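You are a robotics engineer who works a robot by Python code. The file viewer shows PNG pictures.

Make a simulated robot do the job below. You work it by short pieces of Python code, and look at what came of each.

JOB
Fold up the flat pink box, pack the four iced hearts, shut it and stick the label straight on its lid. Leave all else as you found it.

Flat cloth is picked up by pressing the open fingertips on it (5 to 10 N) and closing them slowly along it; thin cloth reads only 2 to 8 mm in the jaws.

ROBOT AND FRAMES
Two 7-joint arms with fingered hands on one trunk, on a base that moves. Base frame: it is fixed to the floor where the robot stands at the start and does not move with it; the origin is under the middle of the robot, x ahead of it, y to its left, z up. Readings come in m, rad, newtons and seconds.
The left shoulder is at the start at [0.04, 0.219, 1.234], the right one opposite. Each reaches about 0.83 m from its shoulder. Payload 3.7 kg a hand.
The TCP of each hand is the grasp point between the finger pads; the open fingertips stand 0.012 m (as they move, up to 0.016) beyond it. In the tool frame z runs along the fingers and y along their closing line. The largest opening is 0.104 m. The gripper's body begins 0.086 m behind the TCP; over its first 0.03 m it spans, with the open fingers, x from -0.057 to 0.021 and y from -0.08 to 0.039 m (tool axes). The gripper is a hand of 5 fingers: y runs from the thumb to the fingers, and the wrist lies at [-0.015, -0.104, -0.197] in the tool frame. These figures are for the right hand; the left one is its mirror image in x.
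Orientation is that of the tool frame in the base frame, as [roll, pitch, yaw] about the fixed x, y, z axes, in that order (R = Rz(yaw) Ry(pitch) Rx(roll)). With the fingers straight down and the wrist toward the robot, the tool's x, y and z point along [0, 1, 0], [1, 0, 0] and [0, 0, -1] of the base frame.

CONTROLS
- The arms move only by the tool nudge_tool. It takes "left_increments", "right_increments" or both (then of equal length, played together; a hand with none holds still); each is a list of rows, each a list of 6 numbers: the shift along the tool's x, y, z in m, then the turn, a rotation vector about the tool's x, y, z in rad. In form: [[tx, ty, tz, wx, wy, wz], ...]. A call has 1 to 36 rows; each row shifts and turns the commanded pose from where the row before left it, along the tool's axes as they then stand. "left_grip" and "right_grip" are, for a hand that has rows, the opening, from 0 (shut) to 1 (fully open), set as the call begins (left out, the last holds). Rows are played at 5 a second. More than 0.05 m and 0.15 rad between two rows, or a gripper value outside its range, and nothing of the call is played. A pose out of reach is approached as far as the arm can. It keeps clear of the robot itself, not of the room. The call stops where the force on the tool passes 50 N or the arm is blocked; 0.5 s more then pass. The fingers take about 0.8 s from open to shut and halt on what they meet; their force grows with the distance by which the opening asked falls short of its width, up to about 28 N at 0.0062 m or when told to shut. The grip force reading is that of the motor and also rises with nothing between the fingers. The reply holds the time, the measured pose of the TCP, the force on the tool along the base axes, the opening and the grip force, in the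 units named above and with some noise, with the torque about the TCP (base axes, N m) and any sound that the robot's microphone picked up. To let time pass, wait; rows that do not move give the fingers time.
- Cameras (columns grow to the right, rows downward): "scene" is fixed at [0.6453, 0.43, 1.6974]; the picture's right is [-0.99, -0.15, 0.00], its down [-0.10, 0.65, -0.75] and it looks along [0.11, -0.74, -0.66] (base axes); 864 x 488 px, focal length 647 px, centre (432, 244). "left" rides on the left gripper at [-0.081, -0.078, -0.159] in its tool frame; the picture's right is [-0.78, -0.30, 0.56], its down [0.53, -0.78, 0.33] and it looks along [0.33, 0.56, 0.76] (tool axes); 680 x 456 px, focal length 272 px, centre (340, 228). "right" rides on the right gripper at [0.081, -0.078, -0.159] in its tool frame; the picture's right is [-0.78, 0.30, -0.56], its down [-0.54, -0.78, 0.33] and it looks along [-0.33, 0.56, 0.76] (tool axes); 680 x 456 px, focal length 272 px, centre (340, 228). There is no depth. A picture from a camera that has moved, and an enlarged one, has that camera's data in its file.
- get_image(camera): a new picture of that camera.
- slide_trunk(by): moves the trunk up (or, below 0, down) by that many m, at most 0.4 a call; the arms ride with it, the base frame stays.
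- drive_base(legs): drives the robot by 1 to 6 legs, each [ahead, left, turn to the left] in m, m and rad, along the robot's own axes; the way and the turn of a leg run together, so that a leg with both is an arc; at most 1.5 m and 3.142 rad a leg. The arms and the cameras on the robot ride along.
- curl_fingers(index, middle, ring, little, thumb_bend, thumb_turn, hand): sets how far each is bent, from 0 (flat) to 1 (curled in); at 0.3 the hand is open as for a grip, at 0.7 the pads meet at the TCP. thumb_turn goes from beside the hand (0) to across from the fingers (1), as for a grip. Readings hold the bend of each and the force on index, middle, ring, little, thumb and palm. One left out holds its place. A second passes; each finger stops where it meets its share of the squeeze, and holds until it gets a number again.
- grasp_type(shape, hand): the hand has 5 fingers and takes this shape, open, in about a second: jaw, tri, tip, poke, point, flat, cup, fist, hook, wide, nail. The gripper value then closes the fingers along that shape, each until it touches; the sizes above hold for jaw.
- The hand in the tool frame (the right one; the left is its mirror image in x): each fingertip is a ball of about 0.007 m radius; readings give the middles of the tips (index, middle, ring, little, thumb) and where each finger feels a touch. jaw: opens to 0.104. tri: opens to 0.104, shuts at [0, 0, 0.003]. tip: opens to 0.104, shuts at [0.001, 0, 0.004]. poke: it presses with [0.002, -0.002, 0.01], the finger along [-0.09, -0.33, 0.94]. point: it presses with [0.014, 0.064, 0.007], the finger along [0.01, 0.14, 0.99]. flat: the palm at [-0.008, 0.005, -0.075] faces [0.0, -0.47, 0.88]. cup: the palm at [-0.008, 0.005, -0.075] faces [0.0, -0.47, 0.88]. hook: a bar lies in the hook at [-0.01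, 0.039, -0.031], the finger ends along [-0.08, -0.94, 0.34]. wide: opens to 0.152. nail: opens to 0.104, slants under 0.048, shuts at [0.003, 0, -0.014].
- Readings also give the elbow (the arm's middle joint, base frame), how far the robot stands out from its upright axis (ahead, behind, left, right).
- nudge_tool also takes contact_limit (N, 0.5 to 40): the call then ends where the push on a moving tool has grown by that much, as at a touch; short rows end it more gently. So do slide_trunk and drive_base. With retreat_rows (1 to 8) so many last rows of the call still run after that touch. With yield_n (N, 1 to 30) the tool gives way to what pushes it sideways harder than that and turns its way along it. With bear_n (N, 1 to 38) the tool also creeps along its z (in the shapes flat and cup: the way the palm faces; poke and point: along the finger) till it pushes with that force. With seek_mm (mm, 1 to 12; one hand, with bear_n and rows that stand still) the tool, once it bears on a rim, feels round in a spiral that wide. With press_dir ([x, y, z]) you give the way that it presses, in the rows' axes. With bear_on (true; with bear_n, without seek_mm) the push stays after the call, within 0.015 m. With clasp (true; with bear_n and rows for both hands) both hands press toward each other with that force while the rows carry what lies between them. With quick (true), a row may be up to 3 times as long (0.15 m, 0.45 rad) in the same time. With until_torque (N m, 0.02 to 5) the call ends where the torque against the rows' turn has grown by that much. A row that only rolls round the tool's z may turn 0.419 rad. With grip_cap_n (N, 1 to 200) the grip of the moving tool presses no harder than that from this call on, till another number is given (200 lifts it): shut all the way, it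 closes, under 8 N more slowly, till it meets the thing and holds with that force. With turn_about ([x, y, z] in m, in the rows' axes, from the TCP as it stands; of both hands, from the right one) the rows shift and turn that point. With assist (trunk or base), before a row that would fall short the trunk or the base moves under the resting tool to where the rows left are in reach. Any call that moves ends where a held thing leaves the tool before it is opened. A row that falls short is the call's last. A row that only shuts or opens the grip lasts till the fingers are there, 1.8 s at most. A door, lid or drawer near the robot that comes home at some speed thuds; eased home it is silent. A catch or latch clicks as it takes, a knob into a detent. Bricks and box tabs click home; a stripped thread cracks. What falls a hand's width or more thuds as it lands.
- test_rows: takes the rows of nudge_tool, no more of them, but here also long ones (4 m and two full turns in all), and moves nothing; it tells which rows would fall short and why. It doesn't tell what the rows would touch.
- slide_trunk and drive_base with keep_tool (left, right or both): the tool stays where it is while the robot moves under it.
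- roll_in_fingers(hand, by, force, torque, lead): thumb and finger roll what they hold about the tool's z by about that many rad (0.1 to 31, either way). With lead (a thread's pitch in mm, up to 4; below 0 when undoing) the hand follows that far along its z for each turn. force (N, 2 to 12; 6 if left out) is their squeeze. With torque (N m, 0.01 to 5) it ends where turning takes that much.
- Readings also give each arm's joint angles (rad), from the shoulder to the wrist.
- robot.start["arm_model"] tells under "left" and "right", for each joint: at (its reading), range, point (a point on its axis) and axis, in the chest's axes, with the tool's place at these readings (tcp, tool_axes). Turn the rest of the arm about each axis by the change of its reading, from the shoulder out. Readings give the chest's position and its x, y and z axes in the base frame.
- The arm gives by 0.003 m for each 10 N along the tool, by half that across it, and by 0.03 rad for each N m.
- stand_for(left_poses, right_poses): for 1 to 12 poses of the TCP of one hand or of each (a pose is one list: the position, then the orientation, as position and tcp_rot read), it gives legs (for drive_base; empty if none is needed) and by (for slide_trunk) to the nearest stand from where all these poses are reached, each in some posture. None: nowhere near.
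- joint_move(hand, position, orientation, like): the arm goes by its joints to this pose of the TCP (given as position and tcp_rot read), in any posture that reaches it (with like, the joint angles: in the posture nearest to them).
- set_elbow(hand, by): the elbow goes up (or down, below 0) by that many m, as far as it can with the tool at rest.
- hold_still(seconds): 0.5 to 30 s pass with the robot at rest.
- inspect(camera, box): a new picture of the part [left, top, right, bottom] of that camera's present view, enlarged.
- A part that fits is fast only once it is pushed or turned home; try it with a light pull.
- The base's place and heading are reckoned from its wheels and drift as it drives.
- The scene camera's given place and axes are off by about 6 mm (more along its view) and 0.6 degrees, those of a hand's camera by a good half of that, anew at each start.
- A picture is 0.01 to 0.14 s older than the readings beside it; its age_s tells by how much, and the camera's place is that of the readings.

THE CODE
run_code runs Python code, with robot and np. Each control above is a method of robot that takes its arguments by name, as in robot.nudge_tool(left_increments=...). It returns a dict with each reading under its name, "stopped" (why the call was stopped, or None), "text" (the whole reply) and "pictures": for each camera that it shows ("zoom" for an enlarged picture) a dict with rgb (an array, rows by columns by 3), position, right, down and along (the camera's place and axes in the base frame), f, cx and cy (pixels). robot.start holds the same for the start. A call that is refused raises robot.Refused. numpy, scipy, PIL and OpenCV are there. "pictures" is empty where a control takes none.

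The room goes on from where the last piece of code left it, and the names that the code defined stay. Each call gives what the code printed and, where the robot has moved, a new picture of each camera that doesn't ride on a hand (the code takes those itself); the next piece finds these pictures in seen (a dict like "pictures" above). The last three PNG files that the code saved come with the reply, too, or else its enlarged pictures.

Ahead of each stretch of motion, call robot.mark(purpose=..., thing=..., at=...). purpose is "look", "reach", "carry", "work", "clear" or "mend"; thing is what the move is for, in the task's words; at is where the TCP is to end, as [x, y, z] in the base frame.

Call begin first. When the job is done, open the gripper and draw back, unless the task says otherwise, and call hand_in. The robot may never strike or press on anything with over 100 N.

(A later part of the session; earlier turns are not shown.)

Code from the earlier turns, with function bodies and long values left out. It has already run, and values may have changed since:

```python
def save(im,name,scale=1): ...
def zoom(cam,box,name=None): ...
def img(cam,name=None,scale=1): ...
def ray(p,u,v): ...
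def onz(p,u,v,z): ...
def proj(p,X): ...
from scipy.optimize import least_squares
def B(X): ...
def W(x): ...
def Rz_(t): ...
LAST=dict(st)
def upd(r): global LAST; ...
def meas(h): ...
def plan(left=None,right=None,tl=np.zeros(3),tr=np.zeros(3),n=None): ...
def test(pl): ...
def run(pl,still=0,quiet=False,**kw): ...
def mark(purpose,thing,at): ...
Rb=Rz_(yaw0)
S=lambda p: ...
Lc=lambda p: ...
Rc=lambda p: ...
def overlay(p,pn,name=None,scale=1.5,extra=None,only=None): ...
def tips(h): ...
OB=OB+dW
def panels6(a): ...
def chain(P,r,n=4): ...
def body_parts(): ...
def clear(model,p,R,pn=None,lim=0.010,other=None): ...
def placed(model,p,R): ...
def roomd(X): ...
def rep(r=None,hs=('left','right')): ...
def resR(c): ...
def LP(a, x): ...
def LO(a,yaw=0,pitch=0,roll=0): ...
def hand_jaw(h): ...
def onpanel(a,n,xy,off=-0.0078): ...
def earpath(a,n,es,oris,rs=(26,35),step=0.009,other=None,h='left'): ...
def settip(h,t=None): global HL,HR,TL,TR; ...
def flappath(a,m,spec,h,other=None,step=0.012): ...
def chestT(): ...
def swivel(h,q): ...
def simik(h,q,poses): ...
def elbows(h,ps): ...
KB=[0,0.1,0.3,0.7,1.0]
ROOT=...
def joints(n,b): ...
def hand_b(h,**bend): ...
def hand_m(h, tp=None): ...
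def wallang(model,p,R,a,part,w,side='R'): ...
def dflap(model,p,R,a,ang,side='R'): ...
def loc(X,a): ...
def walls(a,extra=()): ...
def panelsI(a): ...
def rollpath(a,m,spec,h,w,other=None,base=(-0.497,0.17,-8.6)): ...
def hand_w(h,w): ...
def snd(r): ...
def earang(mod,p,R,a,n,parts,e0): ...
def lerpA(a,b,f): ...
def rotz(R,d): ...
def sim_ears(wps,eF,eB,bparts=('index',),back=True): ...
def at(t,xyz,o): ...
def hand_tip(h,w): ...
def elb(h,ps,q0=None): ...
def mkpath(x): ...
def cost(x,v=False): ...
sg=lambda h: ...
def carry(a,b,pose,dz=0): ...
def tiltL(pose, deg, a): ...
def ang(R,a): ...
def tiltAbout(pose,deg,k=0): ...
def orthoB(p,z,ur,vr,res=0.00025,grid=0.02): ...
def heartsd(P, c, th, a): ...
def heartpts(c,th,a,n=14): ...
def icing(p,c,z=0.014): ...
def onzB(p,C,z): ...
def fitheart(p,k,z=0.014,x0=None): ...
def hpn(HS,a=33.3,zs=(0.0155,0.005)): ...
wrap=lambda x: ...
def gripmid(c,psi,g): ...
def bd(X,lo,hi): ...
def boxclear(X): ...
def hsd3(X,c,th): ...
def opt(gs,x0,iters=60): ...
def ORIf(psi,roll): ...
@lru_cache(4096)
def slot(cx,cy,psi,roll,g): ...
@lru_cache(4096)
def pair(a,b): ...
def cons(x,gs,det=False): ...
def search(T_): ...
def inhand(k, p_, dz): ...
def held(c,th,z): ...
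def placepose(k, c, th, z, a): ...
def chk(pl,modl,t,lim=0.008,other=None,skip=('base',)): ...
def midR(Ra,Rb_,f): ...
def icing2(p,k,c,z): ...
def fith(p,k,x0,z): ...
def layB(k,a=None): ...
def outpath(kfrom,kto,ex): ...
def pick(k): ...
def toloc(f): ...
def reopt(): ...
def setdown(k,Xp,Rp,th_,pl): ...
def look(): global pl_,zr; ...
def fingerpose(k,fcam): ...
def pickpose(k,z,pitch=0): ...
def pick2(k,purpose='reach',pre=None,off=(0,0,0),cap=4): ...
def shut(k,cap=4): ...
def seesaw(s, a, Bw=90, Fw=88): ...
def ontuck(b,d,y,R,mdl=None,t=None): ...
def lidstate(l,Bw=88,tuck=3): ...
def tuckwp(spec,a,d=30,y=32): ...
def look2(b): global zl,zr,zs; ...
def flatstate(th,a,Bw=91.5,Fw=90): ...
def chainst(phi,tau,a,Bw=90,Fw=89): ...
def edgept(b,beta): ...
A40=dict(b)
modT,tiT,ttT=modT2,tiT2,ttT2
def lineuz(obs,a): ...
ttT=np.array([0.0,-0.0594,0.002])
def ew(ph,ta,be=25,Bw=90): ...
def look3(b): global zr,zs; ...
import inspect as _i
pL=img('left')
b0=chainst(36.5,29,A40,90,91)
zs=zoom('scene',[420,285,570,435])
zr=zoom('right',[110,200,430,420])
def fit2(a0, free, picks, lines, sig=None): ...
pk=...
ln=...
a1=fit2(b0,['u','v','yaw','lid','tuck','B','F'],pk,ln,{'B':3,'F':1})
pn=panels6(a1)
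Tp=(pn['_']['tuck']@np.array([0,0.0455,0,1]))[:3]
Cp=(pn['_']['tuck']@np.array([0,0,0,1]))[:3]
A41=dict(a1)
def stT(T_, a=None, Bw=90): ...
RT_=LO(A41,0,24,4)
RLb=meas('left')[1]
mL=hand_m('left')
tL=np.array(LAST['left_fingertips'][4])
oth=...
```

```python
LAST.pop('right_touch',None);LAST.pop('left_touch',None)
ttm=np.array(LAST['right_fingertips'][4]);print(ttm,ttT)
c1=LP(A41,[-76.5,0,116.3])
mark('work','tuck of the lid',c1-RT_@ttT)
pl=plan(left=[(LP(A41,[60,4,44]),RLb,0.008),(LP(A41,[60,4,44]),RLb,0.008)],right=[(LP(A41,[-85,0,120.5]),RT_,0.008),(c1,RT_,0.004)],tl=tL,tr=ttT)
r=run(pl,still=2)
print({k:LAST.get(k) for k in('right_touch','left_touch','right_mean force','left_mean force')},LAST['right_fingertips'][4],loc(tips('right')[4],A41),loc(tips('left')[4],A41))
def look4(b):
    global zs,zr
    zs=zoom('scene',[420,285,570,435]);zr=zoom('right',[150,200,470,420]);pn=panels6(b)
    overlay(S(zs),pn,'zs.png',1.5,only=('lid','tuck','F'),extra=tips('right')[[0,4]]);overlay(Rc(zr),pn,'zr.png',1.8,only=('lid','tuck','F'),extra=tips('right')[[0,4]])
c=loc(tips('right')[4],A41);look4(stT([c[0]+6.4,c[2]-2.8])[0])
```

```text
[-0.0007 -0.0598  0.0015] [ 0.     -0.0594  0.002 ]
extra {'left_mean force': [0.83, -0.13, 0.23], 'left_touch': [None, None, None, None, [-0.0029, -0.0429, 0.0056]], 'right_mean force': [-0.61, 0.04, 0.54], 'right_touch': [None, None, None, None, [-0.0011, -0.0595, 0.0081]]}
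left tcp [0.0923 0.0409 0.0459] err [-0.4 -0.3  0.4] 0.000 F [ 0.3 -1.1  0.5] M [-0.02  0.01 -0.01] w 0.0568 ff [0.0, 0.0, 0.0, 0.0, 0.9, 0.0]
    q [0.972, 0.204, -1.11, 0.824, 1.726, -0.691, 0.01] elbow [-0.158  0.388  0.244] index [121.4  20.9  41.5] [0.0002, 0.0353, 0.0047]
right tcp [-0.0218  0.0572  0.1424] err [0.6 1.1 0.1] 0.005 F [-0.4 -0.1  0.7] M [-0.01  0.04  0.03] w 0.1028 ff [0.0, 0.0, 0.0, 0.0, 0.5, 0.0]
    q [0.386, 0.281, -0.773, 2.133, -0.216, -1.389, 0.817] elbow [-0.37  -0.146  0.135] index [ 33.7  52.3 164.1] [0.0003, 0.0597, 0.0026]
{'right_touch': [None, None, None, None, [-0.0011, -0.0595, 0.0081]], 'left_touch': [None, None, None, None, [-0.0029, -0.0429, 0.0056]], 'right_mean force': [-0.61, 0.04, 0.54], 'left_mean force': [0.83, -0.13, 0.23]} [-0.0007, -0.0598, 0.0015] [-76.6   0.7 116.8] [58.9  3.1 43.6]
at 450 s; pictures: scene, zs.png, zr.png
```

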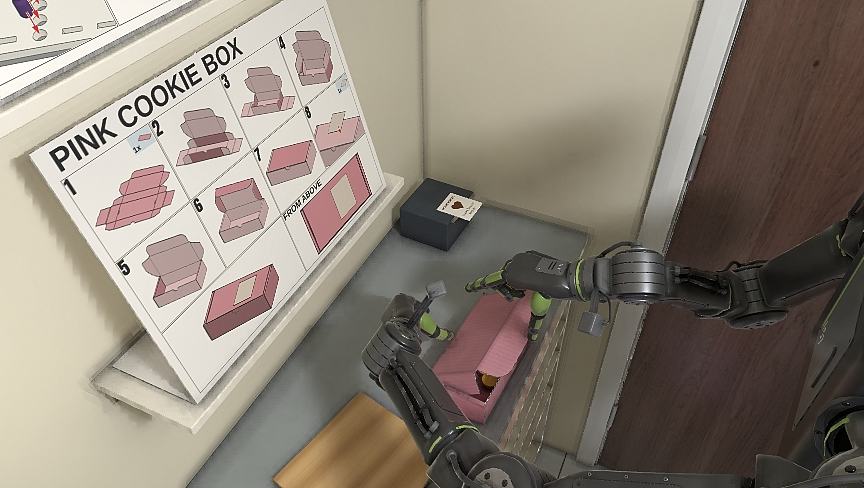

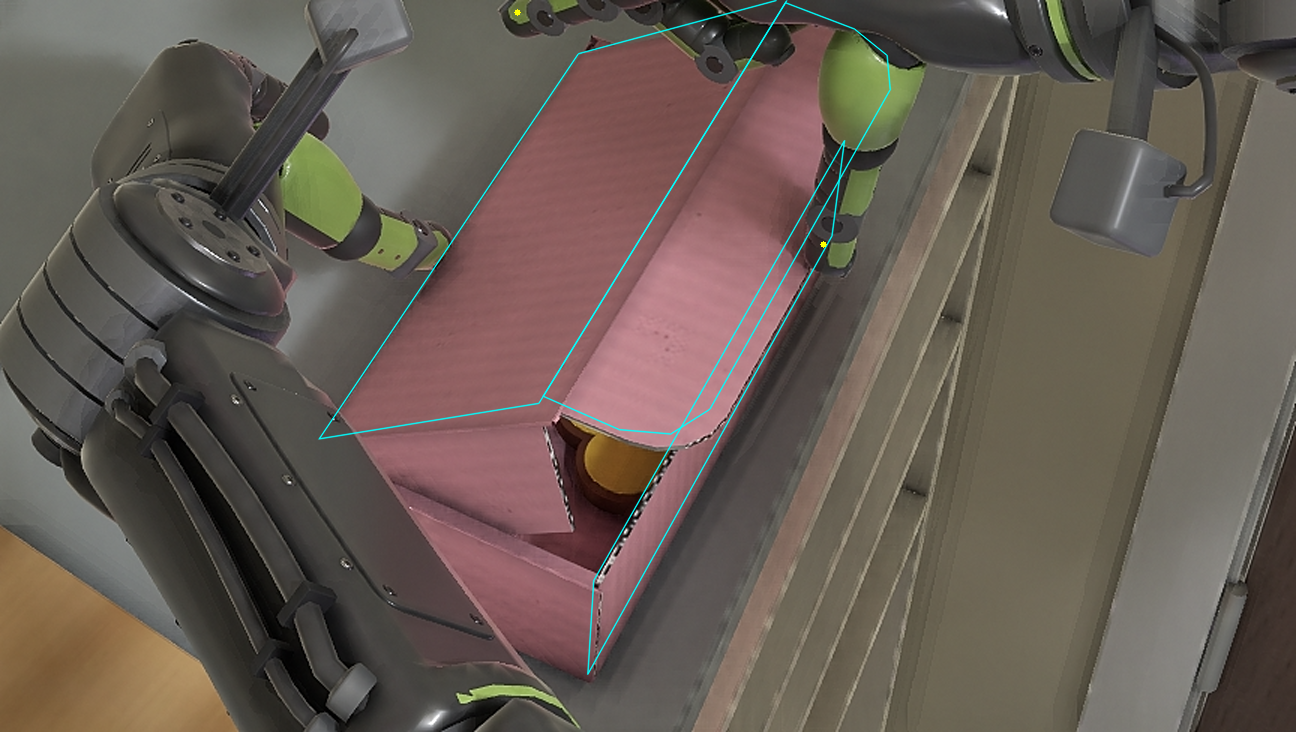

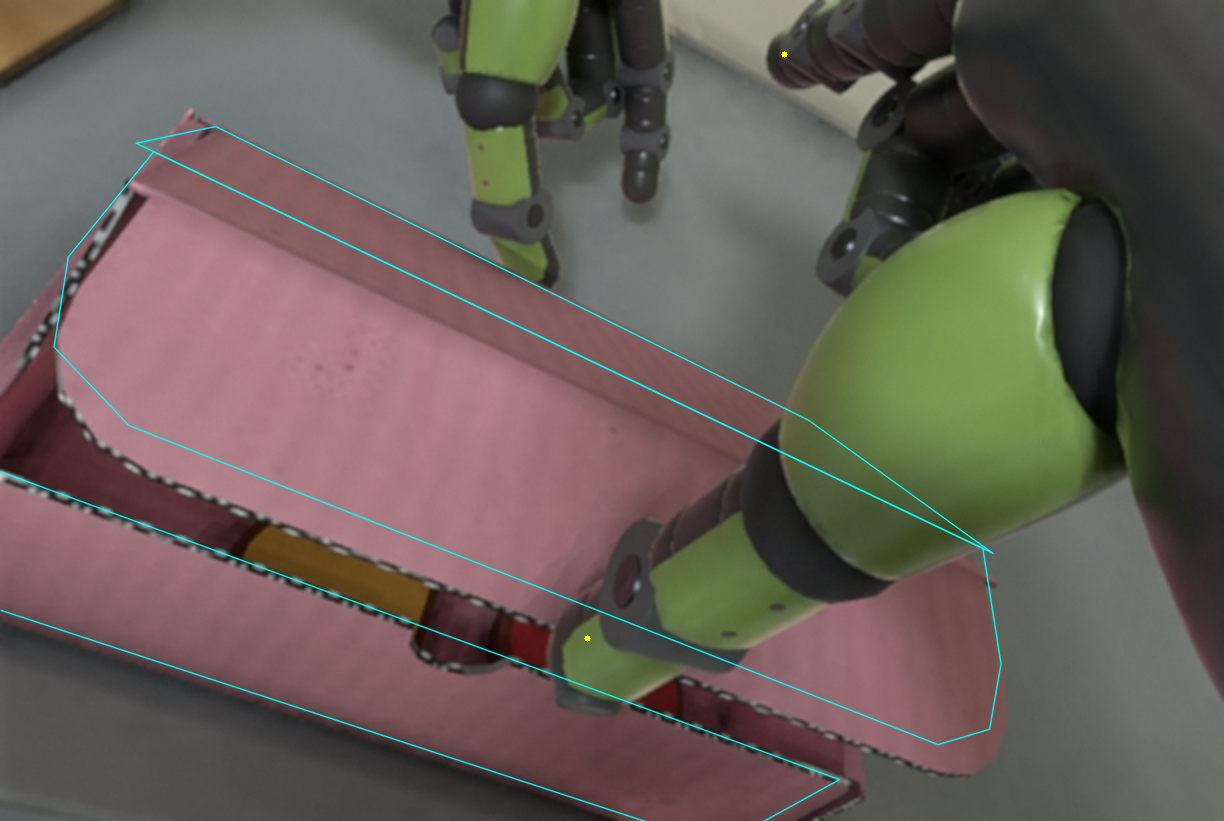

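```python
print(lineuz([(S(zs),1.5,[(730,408),(770,335),(805,275)]),(Rc(zr),1.8,[(150,476),(300,536),(450,594),(540,625),(750,708),(900,762)])],A41))
print(lineuz([(S(zs),1.5,[(600,348),(680,215),(740,118)]),(Rc(zr),1.8,[(200,215),(400,305),(700,450)])],A41))
z1=zoom('right',[270,340,360,410],'z1.png');z2=zoom('scene',[510,315,560,355],'z2.png')
p,R=meas('right');tc=p+R@np.array(LAST['right_touch'][4]);print(loc(tc,A41))
overlay(Rc(z1),{},'z1.png',1.4,extra=[tips('right')[4],tc]);overlay(S(z2),{},'z2.png',1.2,extra=[tips('right')[4],tc])
pL=img('left');save(pL['rgb'],'l.png')
```

```text
(array([-74.9, 112.2]), array([-0. ,  0.2, -0.2,  0.2, -0.1, -0.2,  0.2, -0.2,  0.2]))
(array([-31.6, 113.6]), array([-0. ,  0.2, -0.1, -0.1,  0.4, -0.4]))
[-73.7   0.7 110.9]
at 450 s; pictures: z1.png, z2.png, l.png
```

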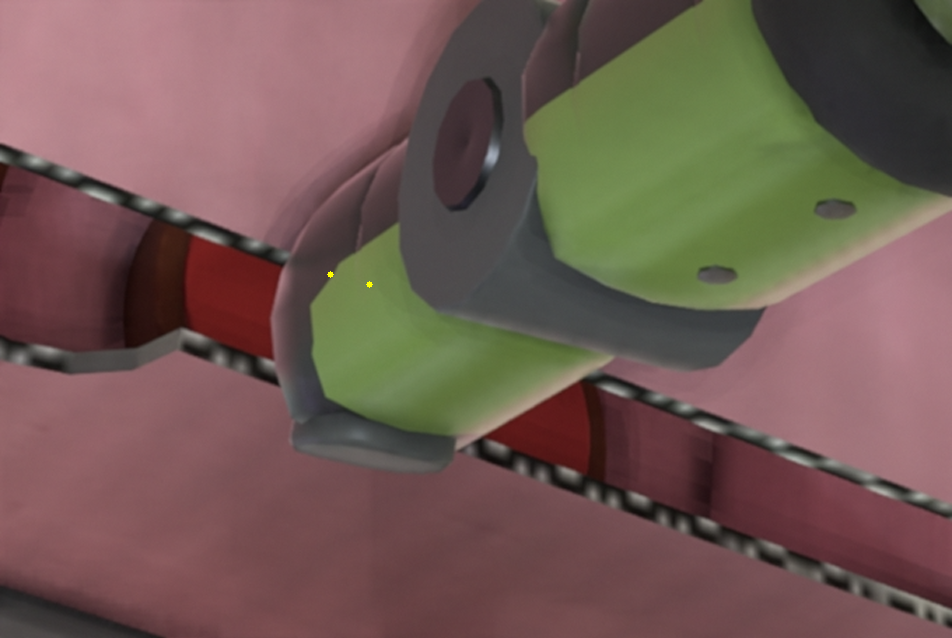

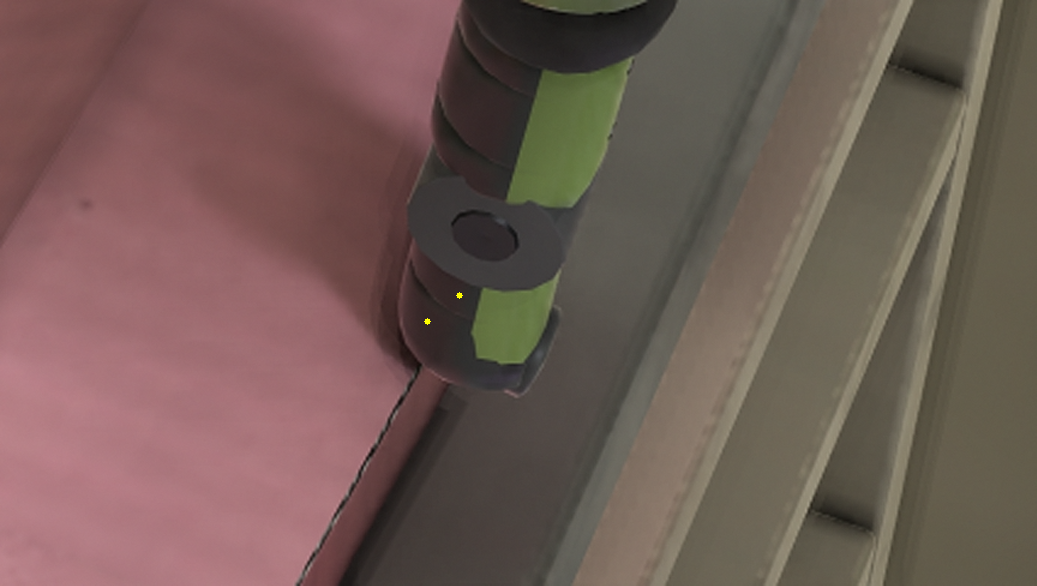

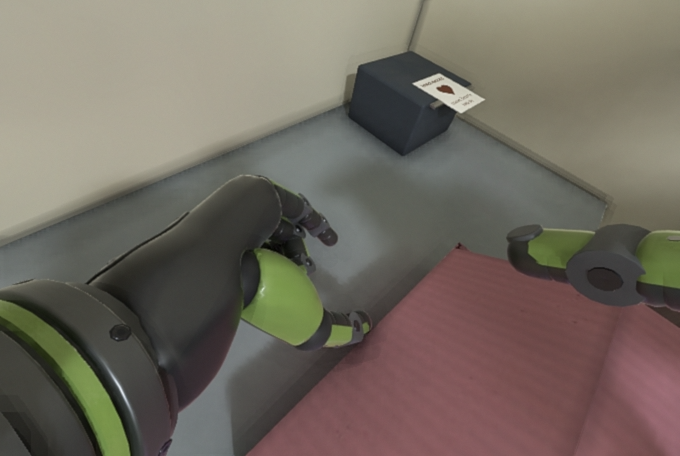

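```python
for k,nm in ((0,'T'),(1,'C'),(2,'Ftop'),(3,'H')):
    print(nm,lineuz([(ln[0][0],1.8,ln[0][2][k][3]),(ln[1][0],1.8,ln[1][2][k][3])],A41))
print('now Ftop',lineuz([(S(zs),1.5,[(625,532),(660,467)]),(Rc(zr),1.8,[(100,516),(250,570),(400,621),(750,749)])],A41))
print('now H',lineuz([(S(zs),1.5,[(400,325),(500,175),(570,72)]),(Rc(zr),1.8,[(300,168),(600,314),(750,393)])],A41))
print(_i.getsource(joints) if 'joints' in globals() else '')
print(modT['thumb'][-6:]*1000)
```

```text
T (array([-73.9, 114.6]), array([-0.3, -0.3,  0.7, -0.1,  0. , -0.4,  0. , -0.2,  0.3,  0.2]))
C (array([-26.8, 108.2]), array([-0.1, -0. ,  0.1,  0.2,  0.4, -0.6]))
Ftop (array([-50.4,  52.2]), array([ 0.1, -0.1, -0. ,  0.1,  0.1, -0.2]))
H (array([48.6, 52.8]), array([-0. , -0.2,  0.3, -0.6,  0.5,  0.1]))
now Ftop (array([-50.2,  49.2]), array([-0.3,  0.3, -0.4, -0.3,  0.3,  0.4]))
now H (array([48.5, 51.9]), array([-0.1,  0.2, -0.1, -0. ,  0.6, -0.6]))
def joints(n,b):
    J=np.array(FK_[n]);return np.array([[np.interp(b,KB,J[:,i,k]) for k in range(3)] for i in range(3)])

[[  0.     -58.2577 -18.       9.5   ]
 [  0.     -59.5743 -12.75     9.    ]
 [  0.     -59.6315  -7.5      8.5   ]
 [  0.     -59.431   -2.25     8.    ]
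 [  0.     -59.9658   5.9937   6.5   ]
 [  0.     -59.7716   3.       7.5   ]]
at 450 s; pictures: none, as the robot has not moved
```

```python
LAST.pop('right_touch',None);LAST.pop('left_touch',None)
c1=LP(A41,[-75,-0.5,110.6])
mark('work','tuck of the lid',c1-RT_@ttT)
pl=plan(right=[(LP(A41,[-82.5,-0.5,116.8]),RT_,0.005),(LP(A41,[-83.3,-0.5,114.6]),RT_,0.002),(c1,RT_,0.003)],tr=ttT)
r=run(pl,still=2)
p,R=meas('right');tc=LAST.get('right_touch',[None]*5)[4]
print(loc(tips('right')[4],A41),loc(tips('left')[4],A41),None if tc is None else loc(p+R@np.array(tc),A41))
c=loc(tips('right')[4],A41);look4(stT([c[0]+6.4,c[2]-2.8])[0])
```

```text
extra {'left_mean force': [0.77, -0.29, 0.24], 'left_touch': [None, None, None, None, [-0.0027, -0.0434, 0.0045]], 'right_mean force': [-0.68, 0.08, 0.33], 'right_touch': [None, None, None, None, [-0.0005, -0.0594, 0.0084]]}
right tcp [-0.0204  0.0561  0.1372] err [0.5 0.6 0.6] 0.005 F [-0.3 -0.3  0.4] M [0. 0. 0.] w 0.0981 ff [0.1, 0.1, 0.1, 0.1, 0.3, 0.0]
    q [0.377, 0.284, -0.771, 2.117, -0.222, -1.367, 0.822] elbow [-0.375 -0.148  0.136] index [ 35.1  51.2 158.9] [0.0003, 0.0597, 0.0026]
[-73.7  -0.5 111.8] [60.1  3.4 44.8] [-72.    0.3 105.5]
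at 453 s; pictures: scene, zs.png, zr.png
```

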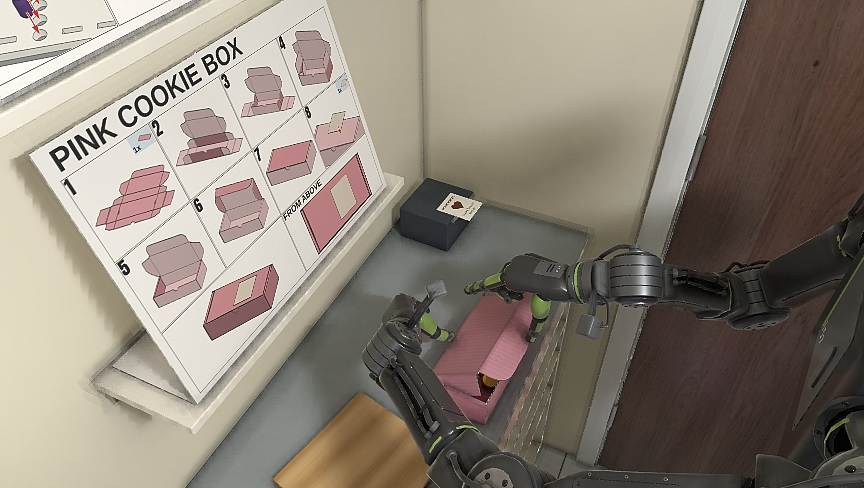

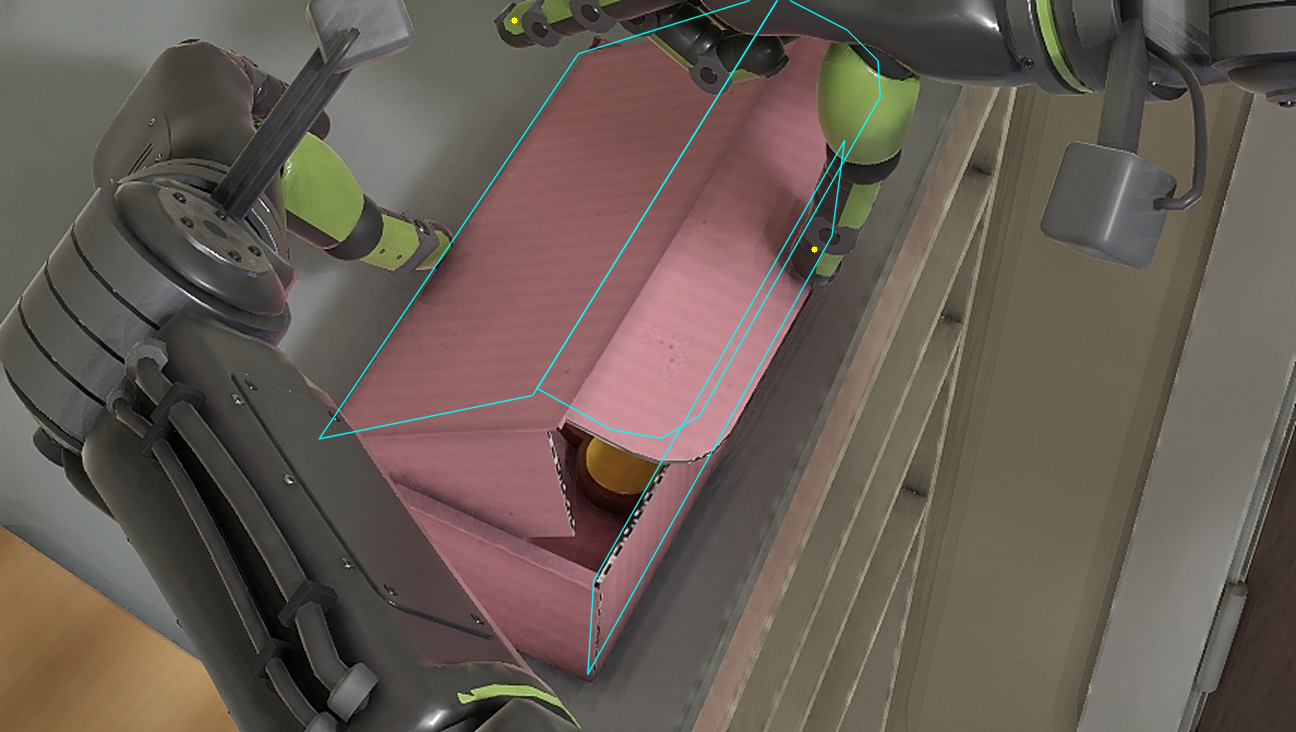

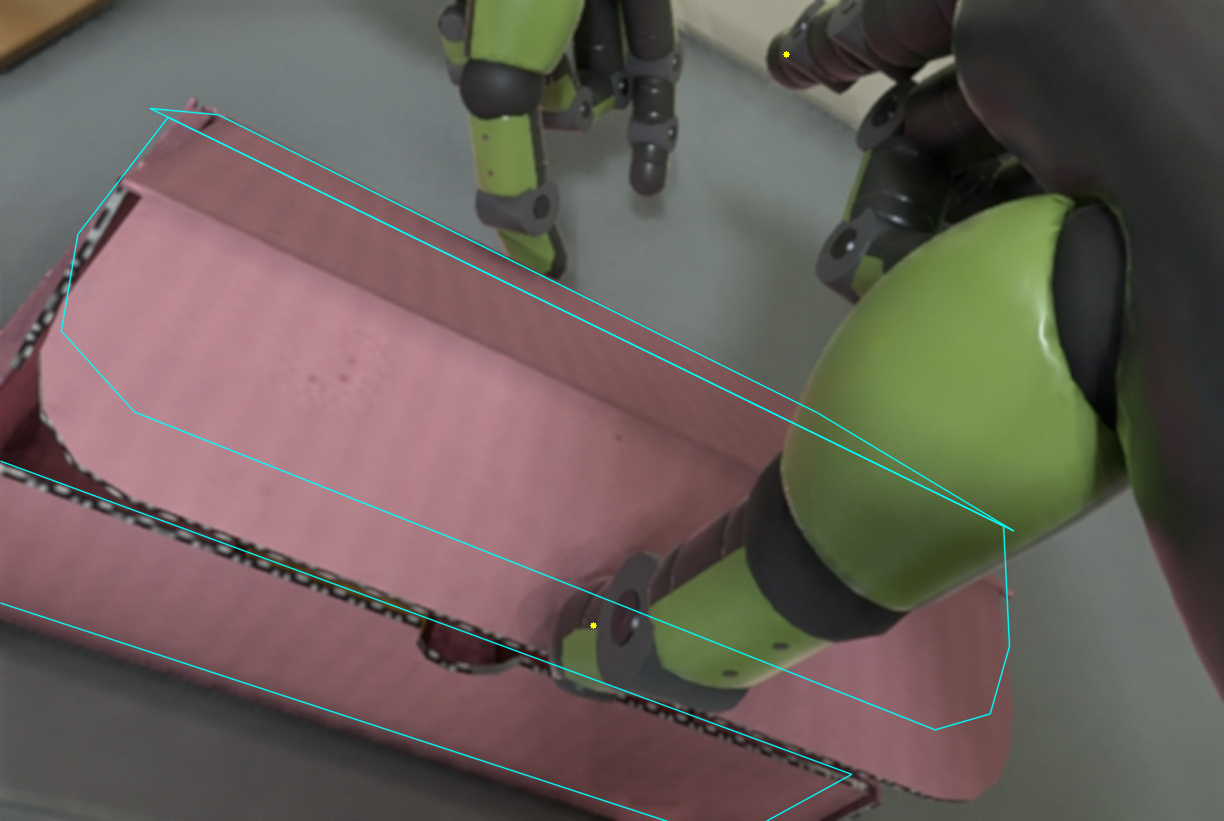

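```python
print(LAST['right_fingertips'],LAST['right_bend'],LAST['right_gripper_width'])
print(KB)
for b in (0,0.1,0.15,0.2,0.3,0.4,0.5,0.6,0.7):
    J=joints('thumb',b);d=J[2]-J[1];d2=J[1]-J[0];Ji=joints('index',b)
    print(b,np.round(J[:,1:]*1000,1).tolist(),'distal %.0f'%np.degrees(np.arctan2(d[1],d[2])),'prox %.0f'%np.degrees(np.arctan2(d2[1],d2[2])),'index',np.round(Ji[2]*1000,1))
am=robot.start['arm_model']['right'];print([ (j['range']) for j in am['joints']] if 'joints' in am else am)
z1=zoom('right',[270,340,360,410],'z1.png')
p,R=meas('right');tc=p+R@np.array(LAST['right_touch'][4])
overlay(Rc(z1),{},'z1.png',1.4,extra=[tips('right')[4],tc])
z2=zoom('scene',[510,315,560,355]);overlay(S(z2),{},'z2.png',1.2,extra=[tips('right')[4],tc]);
```

```text
[[0.0003, 0.0597, 0.0026], [-0.0072, -0.004, -0.0467], [-0.0254, -0.0066, -0.055], [-0.0362, -0.0088, -0.0623], [-0.0008, -0.0584, 0.0019]] [0.3, 0.93, 0.95, 0.96, 0.35, 0.97] 0.0981
[0, 0.1, 0.3, 0.7, 1.0]
0 [[-60.0, -50.0], [-77.0, -31.0], [-92.0, -16.0]] distal -45 prox -42 index [ 10.  96. -22.]
0.1 [[-56.0, -47.0], [-70.0, -26.0], [-82.0, -8.0]] distal -34 prox -34 index [ 10.5  85.  -13.4]
0.15 [[-53.5, -45.8], [-66.2, -24.0], [-76.5, -5.3]] distal -29 prox -30 index [ 9.4 78.5 -9.3]
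0.2 [[-51.0, -44.5], [-62.5, -22.0], [-71.0, -2.5]] distal -24 prox -27 index [ 8.2 72.  -5.2]
0.3 [[-46.0, -42.0], [-55.0, -18.0], [-60.0, 3.0]] distal -13 prox -21 index [ 6. 59.  3.]
0.4 [[-40.0, -42.0], [-45.0, -18.0], [-47.0, 3.0]] distal -5 prox -12 index [ 6.  46.   3.3]
0.5 [[-34.0, -42.0], [-35.0, -18.0], [-34.0, 3.0]] distal 3 prox -2 index [ 6.  33.   3.5]
0.6 [[-28.0, -42.0], [-25.0, -18.0], [-21.0, 3.0]] distal 11 prox 7 index [ 6.  20.   3.8]
0.7 [[-22.0, -42.0], [-15.0, -18.0], [-8.0, 3.0]] distal 18 prox 16 index [6. 7. 4.]
{'at': [-0.07295, 0.64717, 0.50004, 2.2513, 0.80006, -1.66801, 0.08221], 'range': [[-1.15192, 2.96706], [-0.40143, 2.56563], [-2.56563, 2.56563], [0.03491, 2.51327], [-2.86234, 2.86234], [-2.00713, 2.00713], [-3.00197, 3.00197]], 'point': [[0.0376, -0.1489, 0.0009], [0.0376, -0.2174, 0.001], [0.0322, -0.2749, -0.0747], [0.0376, -0.4167, -0.2466], [0.1166, -0.4231, -0.1928], [0.2623, -0.4066, -0.0581], [0.2955, -0.4066, -0.102]], 'axis': [[0.0, -1.0, 0.0014], [-0.9975, 0.0001, 0.0709], [-0.0566, -0.6041, -0.7949], [-0.4407, -0.6993, 0.5628], [0.7319, 0.083, 0.6763], [0.0657, -0.9965, 0.0511], [0.604, -0.001, -0.797]], 'slides': [False, False, False, False, False, False, False], 'tcp': [0.3673, -0.3919, -0.2551], 'tool_axes': [[-0.0003, 1.0, -0.0015], [1.0, 0.0003, 0.0027], [0.0027, -0.0015, -1.0]]}
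at 456 s; pictures: z1.png, z2.png
```

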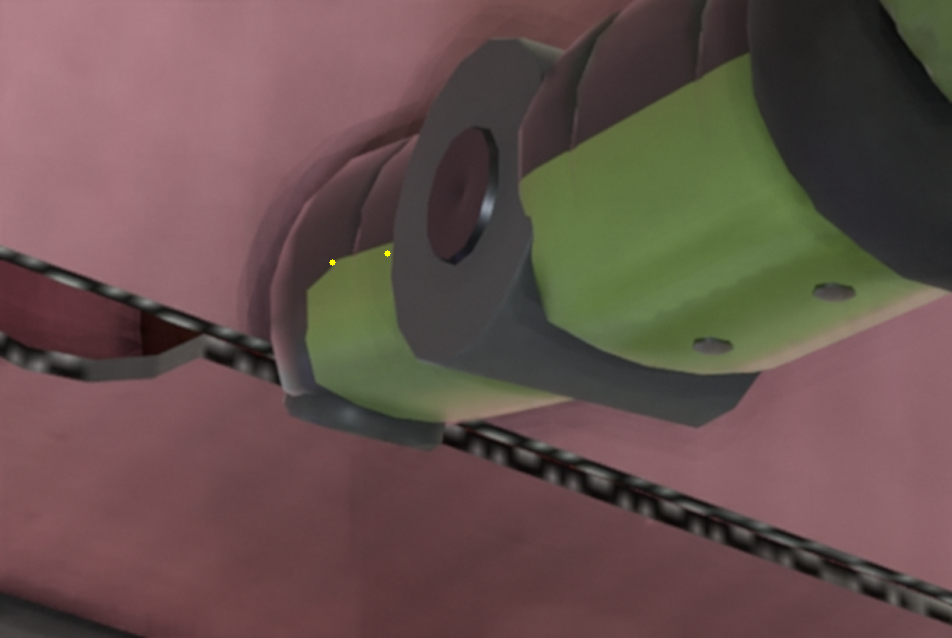

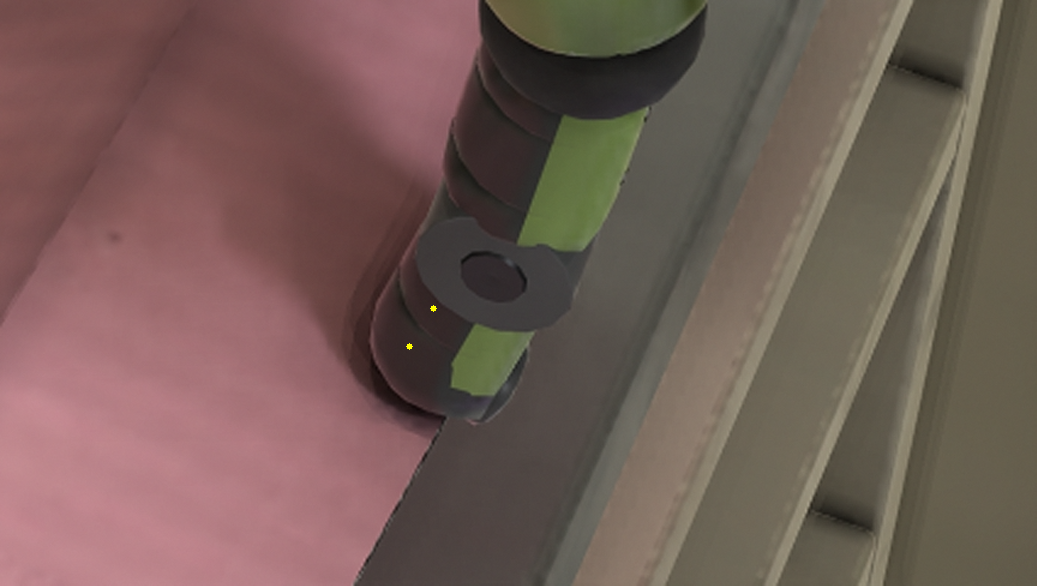

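```python
zt2b=zoom('scene',[455,355,515,395],'zt.png')
def onv(p,sc,pts,v,a):
    out=[]
    for px in pts:
        o,d=ray(p,px[0]/sc,px[1]/sc);o=loc(B(o),a);d=(Rb.T@d)@Rz_(np.radians(a['yaw']));out.append((o+d*(v-o[1])/d[1])[[0,2]])
    return np.round(out,1)
print('2b',onv(S(zs),1.5,[(566,422),(640,455)],94,A41))
print('rest',onv(ln[0][0],1.8,[(670,496),(760,531)],94,A41))
def handb(h,bends):
    d=body_parts()
    for k,n in enumerate(['index','middle','ring','little','thumb']):
        J=joints(n,bends[k]);d[n]=chain([ROOT[n],*J],[0.018,0.012,0.0095,0.0075] if n=='thumb' else [0.011,0.0095,0.0085,0.007])
    return d,joints('thumb',bends[4])[2]
modW,ttW=handb('right',[0.1]*5);print(ttW)
pL_,RL_=meas('left');oth=placed(hand_m('left'),pL_,RL_)
for pit in (28,34):
    R_=LO(A41,0,pit,4);ps=[meas('right')]
    for T_ in ([-80,112],[-74,111.5],[-62,91],[-55,78],[-45,58],[-45,45]):
        b,ph,ta=stT(T_);c=LP(A41,[T_[0]-6.4,0,T_[1]+2.8]);p=c-R_@ttW;ps.append((p,R_))
        print(pit,T_,'%.0f %.0f'%(ph,ta),clear(modW,p,R_,panelsI(b),0.02,oth))
    qs,E,Wr=elb('right',ps);print(np.round(qs[-1],2),np.round(E[[1,-1]],3),np.round(Wr[[1,-1]],3))
```

```text
2b [[-32.6 107.3]
 [-57.  106.7]]
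rest [[-30.  109.8]
 [-54.5 111.2]]
[ 0.    -0.082 -0.008]
28 [-80, 112] 28 9 thumb-tuck:-1
28 [-74, 111.5] 37 36 thumb-tuck:-1
28 [-62, 91] 42 75 thumb-tuck:-1
28 [-55, 78] 40 90 thumb-tuck:-1
28 [-45, 58] 32 108 thumb-tuck:-1 thumb-lid:1 thumb-F:3
28 [-45, 45] 24 108 thumb-F:-7 thumb-tuck:-5 thumb-lid:-5
[ 0.36  0.28 -0.79  1.85 -0.34 -1.05  0.93] [[-0.373 -0.147  0.134]
 [-0.378 -0.142  0.13 ]] [[-0.196  0.043  0.27 ]
 [-0.161  0.041  0.203]]
34 [-80, 112] 28 9 thumb-tuck:-1
34 [-74, 111.5] 37 36 thumb-tuck:-1
34 [-62, 91] 42 75 thumb-tuck:-1
34 [-55, 78] 40 90 thumb-tuck:-1
34 [-45, 58] 32 108 thumb-tuck:-1 thumb-F:3 thumb-lid:5
34 [-45, 45] 24 108 thumb-F:-7 thumb-tuck:-2 thumb-lid:-1
[ 0.31  0.29 -0.8   1.87 -0.48 -0.98  1.02] [[-0.389 -0.151  0.129]
 [-0.393 -0.144  0.126]] [[-0.211  0.045  0.258]
 [-0.176  0.042  0.191]]
at 458 s; pictures: zt.png
```

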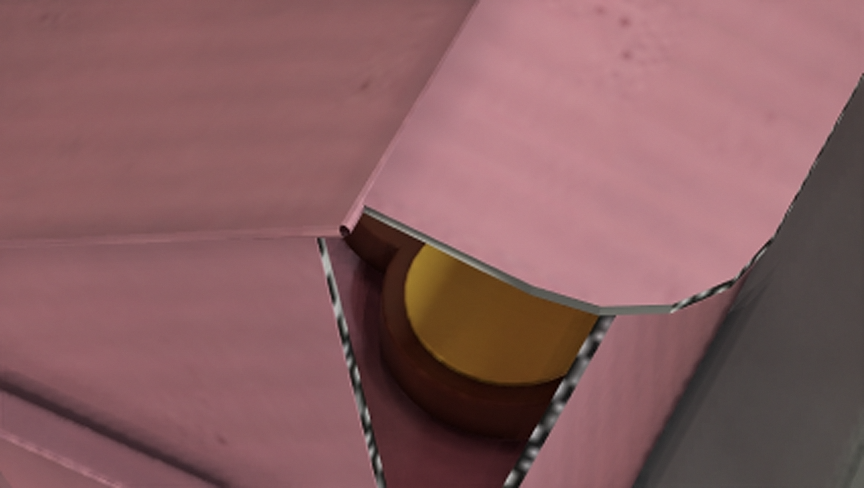

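```python
mark('mend','tuck of the lid',meas('right')[0])
r=upd(robot.grasp_type(shape='wide',hand='right'));rep(r,('right',))
print(LAST['right_fingertips'],LAST['right_bend'],loc(tips('right')[4],A41))
zt=zoom('scene',[455,355,515,395],'zt.png')
look4(stT([-74.5,111.5])[0])
```

```text
right tcp [-0.0206  0.0561  0.137 ] err [0.3 0.6 0.4] 0.005 F [0.3 0.8 0.4] M [-0.02  0.01  0.02] w 0.151 ff [0.0, 0.0, 0.0, 0.0, 0.0, 0.0]
    q [0.377, 0.284, -0.773, 2.117, -0.223, -1.365, 0.822] elbow [-0.375 -0.148  0.136] index [ 49.4  54.4 182. ] [0.0061, 0.0821, -0.0126]
[[0.0061, 0.0821, -0.0126], [-0.0106, 0.0803, -0.0123], [-0.0275, 0.0788, -0.0139], [-0.0467, 0.0683, -0.0285], [-0.0019, -0.0832, -0.0134]] [0.15, 0.18, 0.17, 0.14, 0.0, 1.0] [-102.8   -1.7  115.5]
at 460 s; pictures: scene, zt.png, zs.png, zr.png
```

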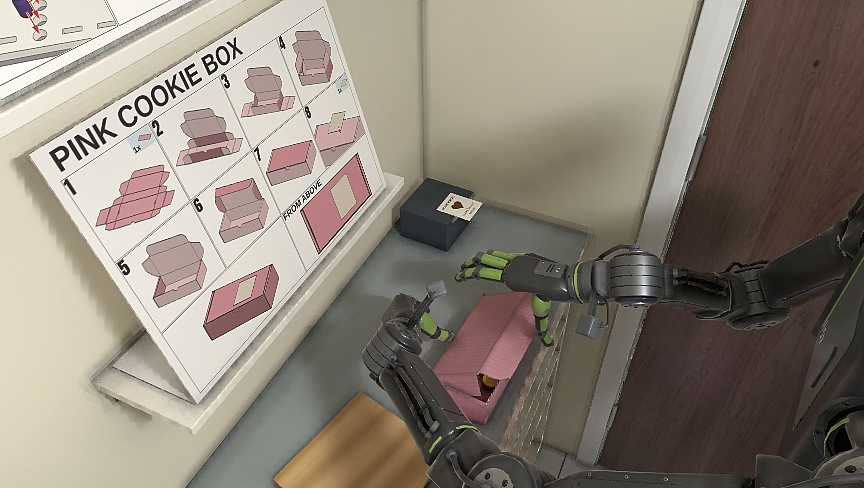

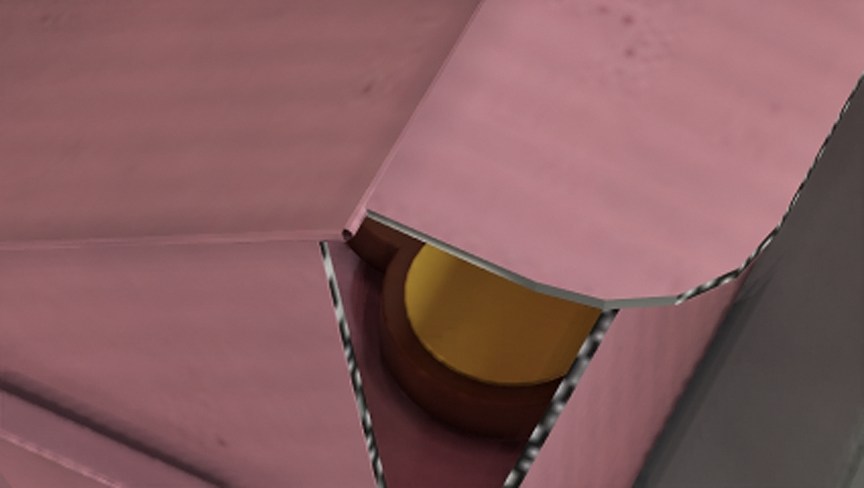

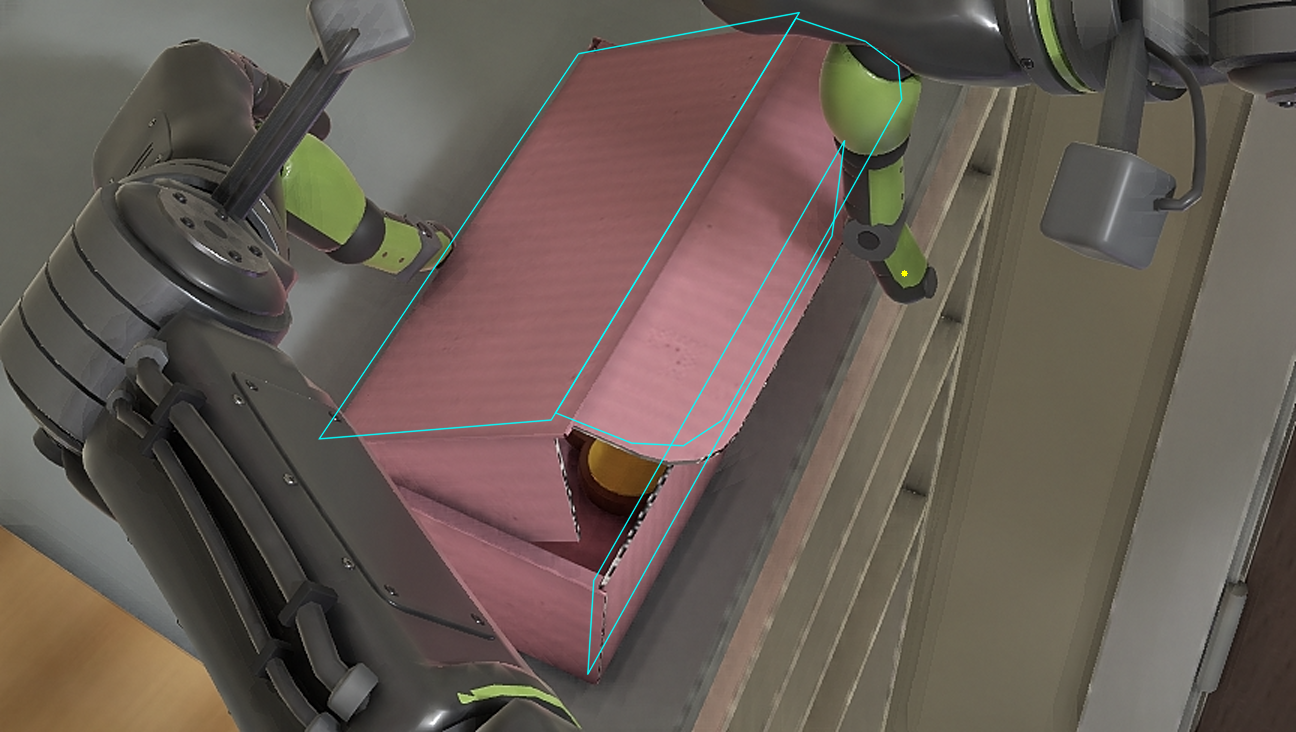

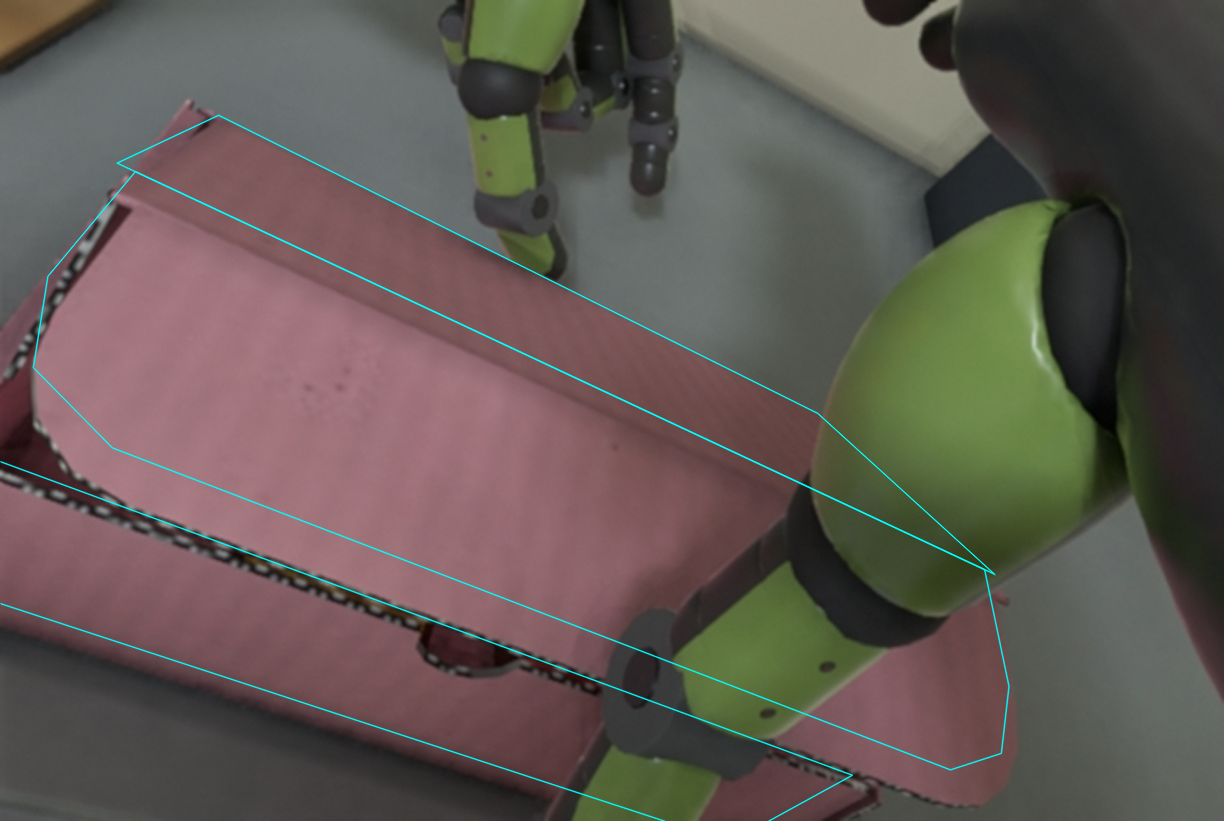

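```python
p,R=meas('right')
for vv in (6,9): 
    k=onv(S(zs),1.5,[(869,240)],vv,A41)[0];print(vv,k,np.round((LP(A41,[k[0],vv,k[1]])-p)@R*1000,1))
    k=onv(Rc(zr),1.8,[(641,678)],vv,A41)[0];print('  R',k,np.round((LP(A41,[k[0],vv,k[1]])-p)@R*1000,1))
print('2b ',onv(S(zt2b),1,[(366,210),(450,249),(535,289),(598,311)],94,A41).tolist())
print('now',onv(S(zt),1,[(368,214),(450,250),(537,286),(605,304)],94,A41).tolist())
print('edge now',lineuz([(S(zs),1.5,[(745,420),(790,338),(835,257)]),(Rc(zr),1.8,[(150,514),(300,572),(480,637),(790,746),(900,787)])],A41))
print('edge in scene at z=108',[loc(B(onz(S(zt),x,y,OB[2]+0.108)),A41) for x,y in[(790,207),(825,143),(860,80)]] if 0 else '')
zw=zoom('scene',[515,315,565,355]);overlay(S(zw),{},'z2.png',1.2,extra=[tips('right')[4]]);
```

```text
6 [-91.9 133.1] [  7.1 -66.4 -24.6]
  R [-93.5 140. ] [  7.6 -65.  -31.5]
9 [-92.7 136.6] [ 10.3 -65.8 -27.9]
  R [-96.4 145.5] [ 10.9 -65.6 -37.5]
2b  [[-34.9, 107.0], [-46.0, 106.4], [-57.2, 105.8], [-65.3, 106.7]]
now [[-35.2, 106.4], [-46.0, 106.2], [-57.4, 106.5], [-66.1, 108.6]]
edge now (array([-80.2, 110.5]), array([-0. ,  0.1, -0. , -0.1, -0.4, -0.3,  0.4,  0.4]))
edge in scene at z=108
at 460 s; pictures: z2.png
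```

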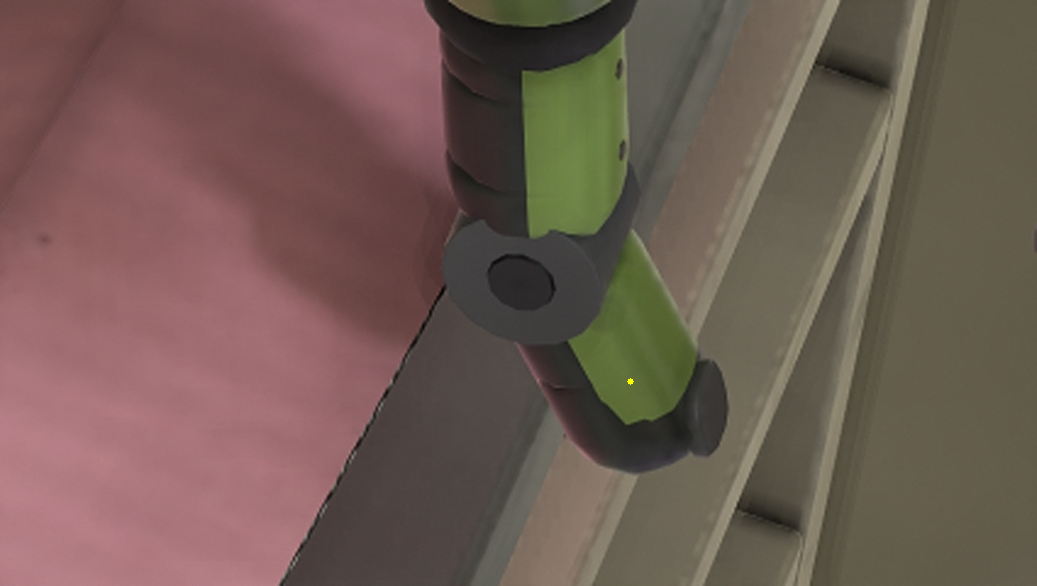

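```python
ttW=np.array([-0.0019,-0.0832,-0.0134])
modW,_=handb('right',[0.13,0.14,0.14,0.13,0.0])
modW['thumb']=chain([ROOT['thumb'],np.array([0,-0.055,-0.051]),np.array([-0.001,-0.066,-0.028]),ttW],[0.018,0.012,0.0100,0.007])
RW1=LO(A41,0,29,4)
LAST.pop('right_touch',None);LAST.pop('left_touch',None)
c1=LP(A41,[-79.5,-0.5,106.8])
mark('work','tuck of the lid',c1-RW1@ttW)
pl=plan(right=[(LP(A41,[-90,-0.5,111.3]),RW1,0.008),(c1,RW1,0.003)],tr=ttW)
r=run(pl,still=2)
def trep():
    p,R=meas('right');tc=LAST.get('right_touch',[None]*5)[4]
    print('ball',loc(tips('right')[4],A41),LAST['right_fingertips'][4],'L',loc(tips('left')[4],A41),'touch',None if tc is None else loc(p+R@np.array(tc),A41),'FR',np.round(Rb.T@np.array(LAST['right_mean force']),2),'FL',np.round(Rb.T@np.array(LAST['left_mean force']),2),LAST['left_finger forces'])
trep()
c=loc(tips('right')[4],A41);look4(stT([c[0]+6.2,c[2]-3.2])[0])
```

```text
extra {'left_mean force': [0.79, 0.11, 0.68], 'left_touch': [None, None, None, None, [-0.0028, -0.0423, 0.005]], 'right_mean force': [-1.06, 0.45, 0.34], 'right_touch': [None, None, None, None, [0.0, -0.0794, -0.01]]}
right tcp [0.0007 0.0568 0.1354] err [ 0.2  1.  -0.1] 0.004 F [-1.1 -0.3  0.4] M [0.   0.03 0.01] w 0.1516 ff [0.0, 0.1, 0.0, 0.0, 1.0, 0.0]
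    q [0.379, 0.293, -0.791, 2.056, -0.302, -1.244, 0.876] elbow [-0.372 -0.145  0.135] index [ 66.6  55.1 187.4] [0.0063, 0.0827, -0.0132]
ball [-81.2   2.4 108.6] [-0.0001, -0.084, -0.0159] L [59.6  3.4 44.8] touch [-74.4   2.7 105.7] FR [-1.14  0.12  0.34] FL [0.72 0.33 0.68] [0.0, 0.1, 0.0, 0.0, 0.5, 0.1]
at 461 s; pictures: scene, zs.png, zr.png
```

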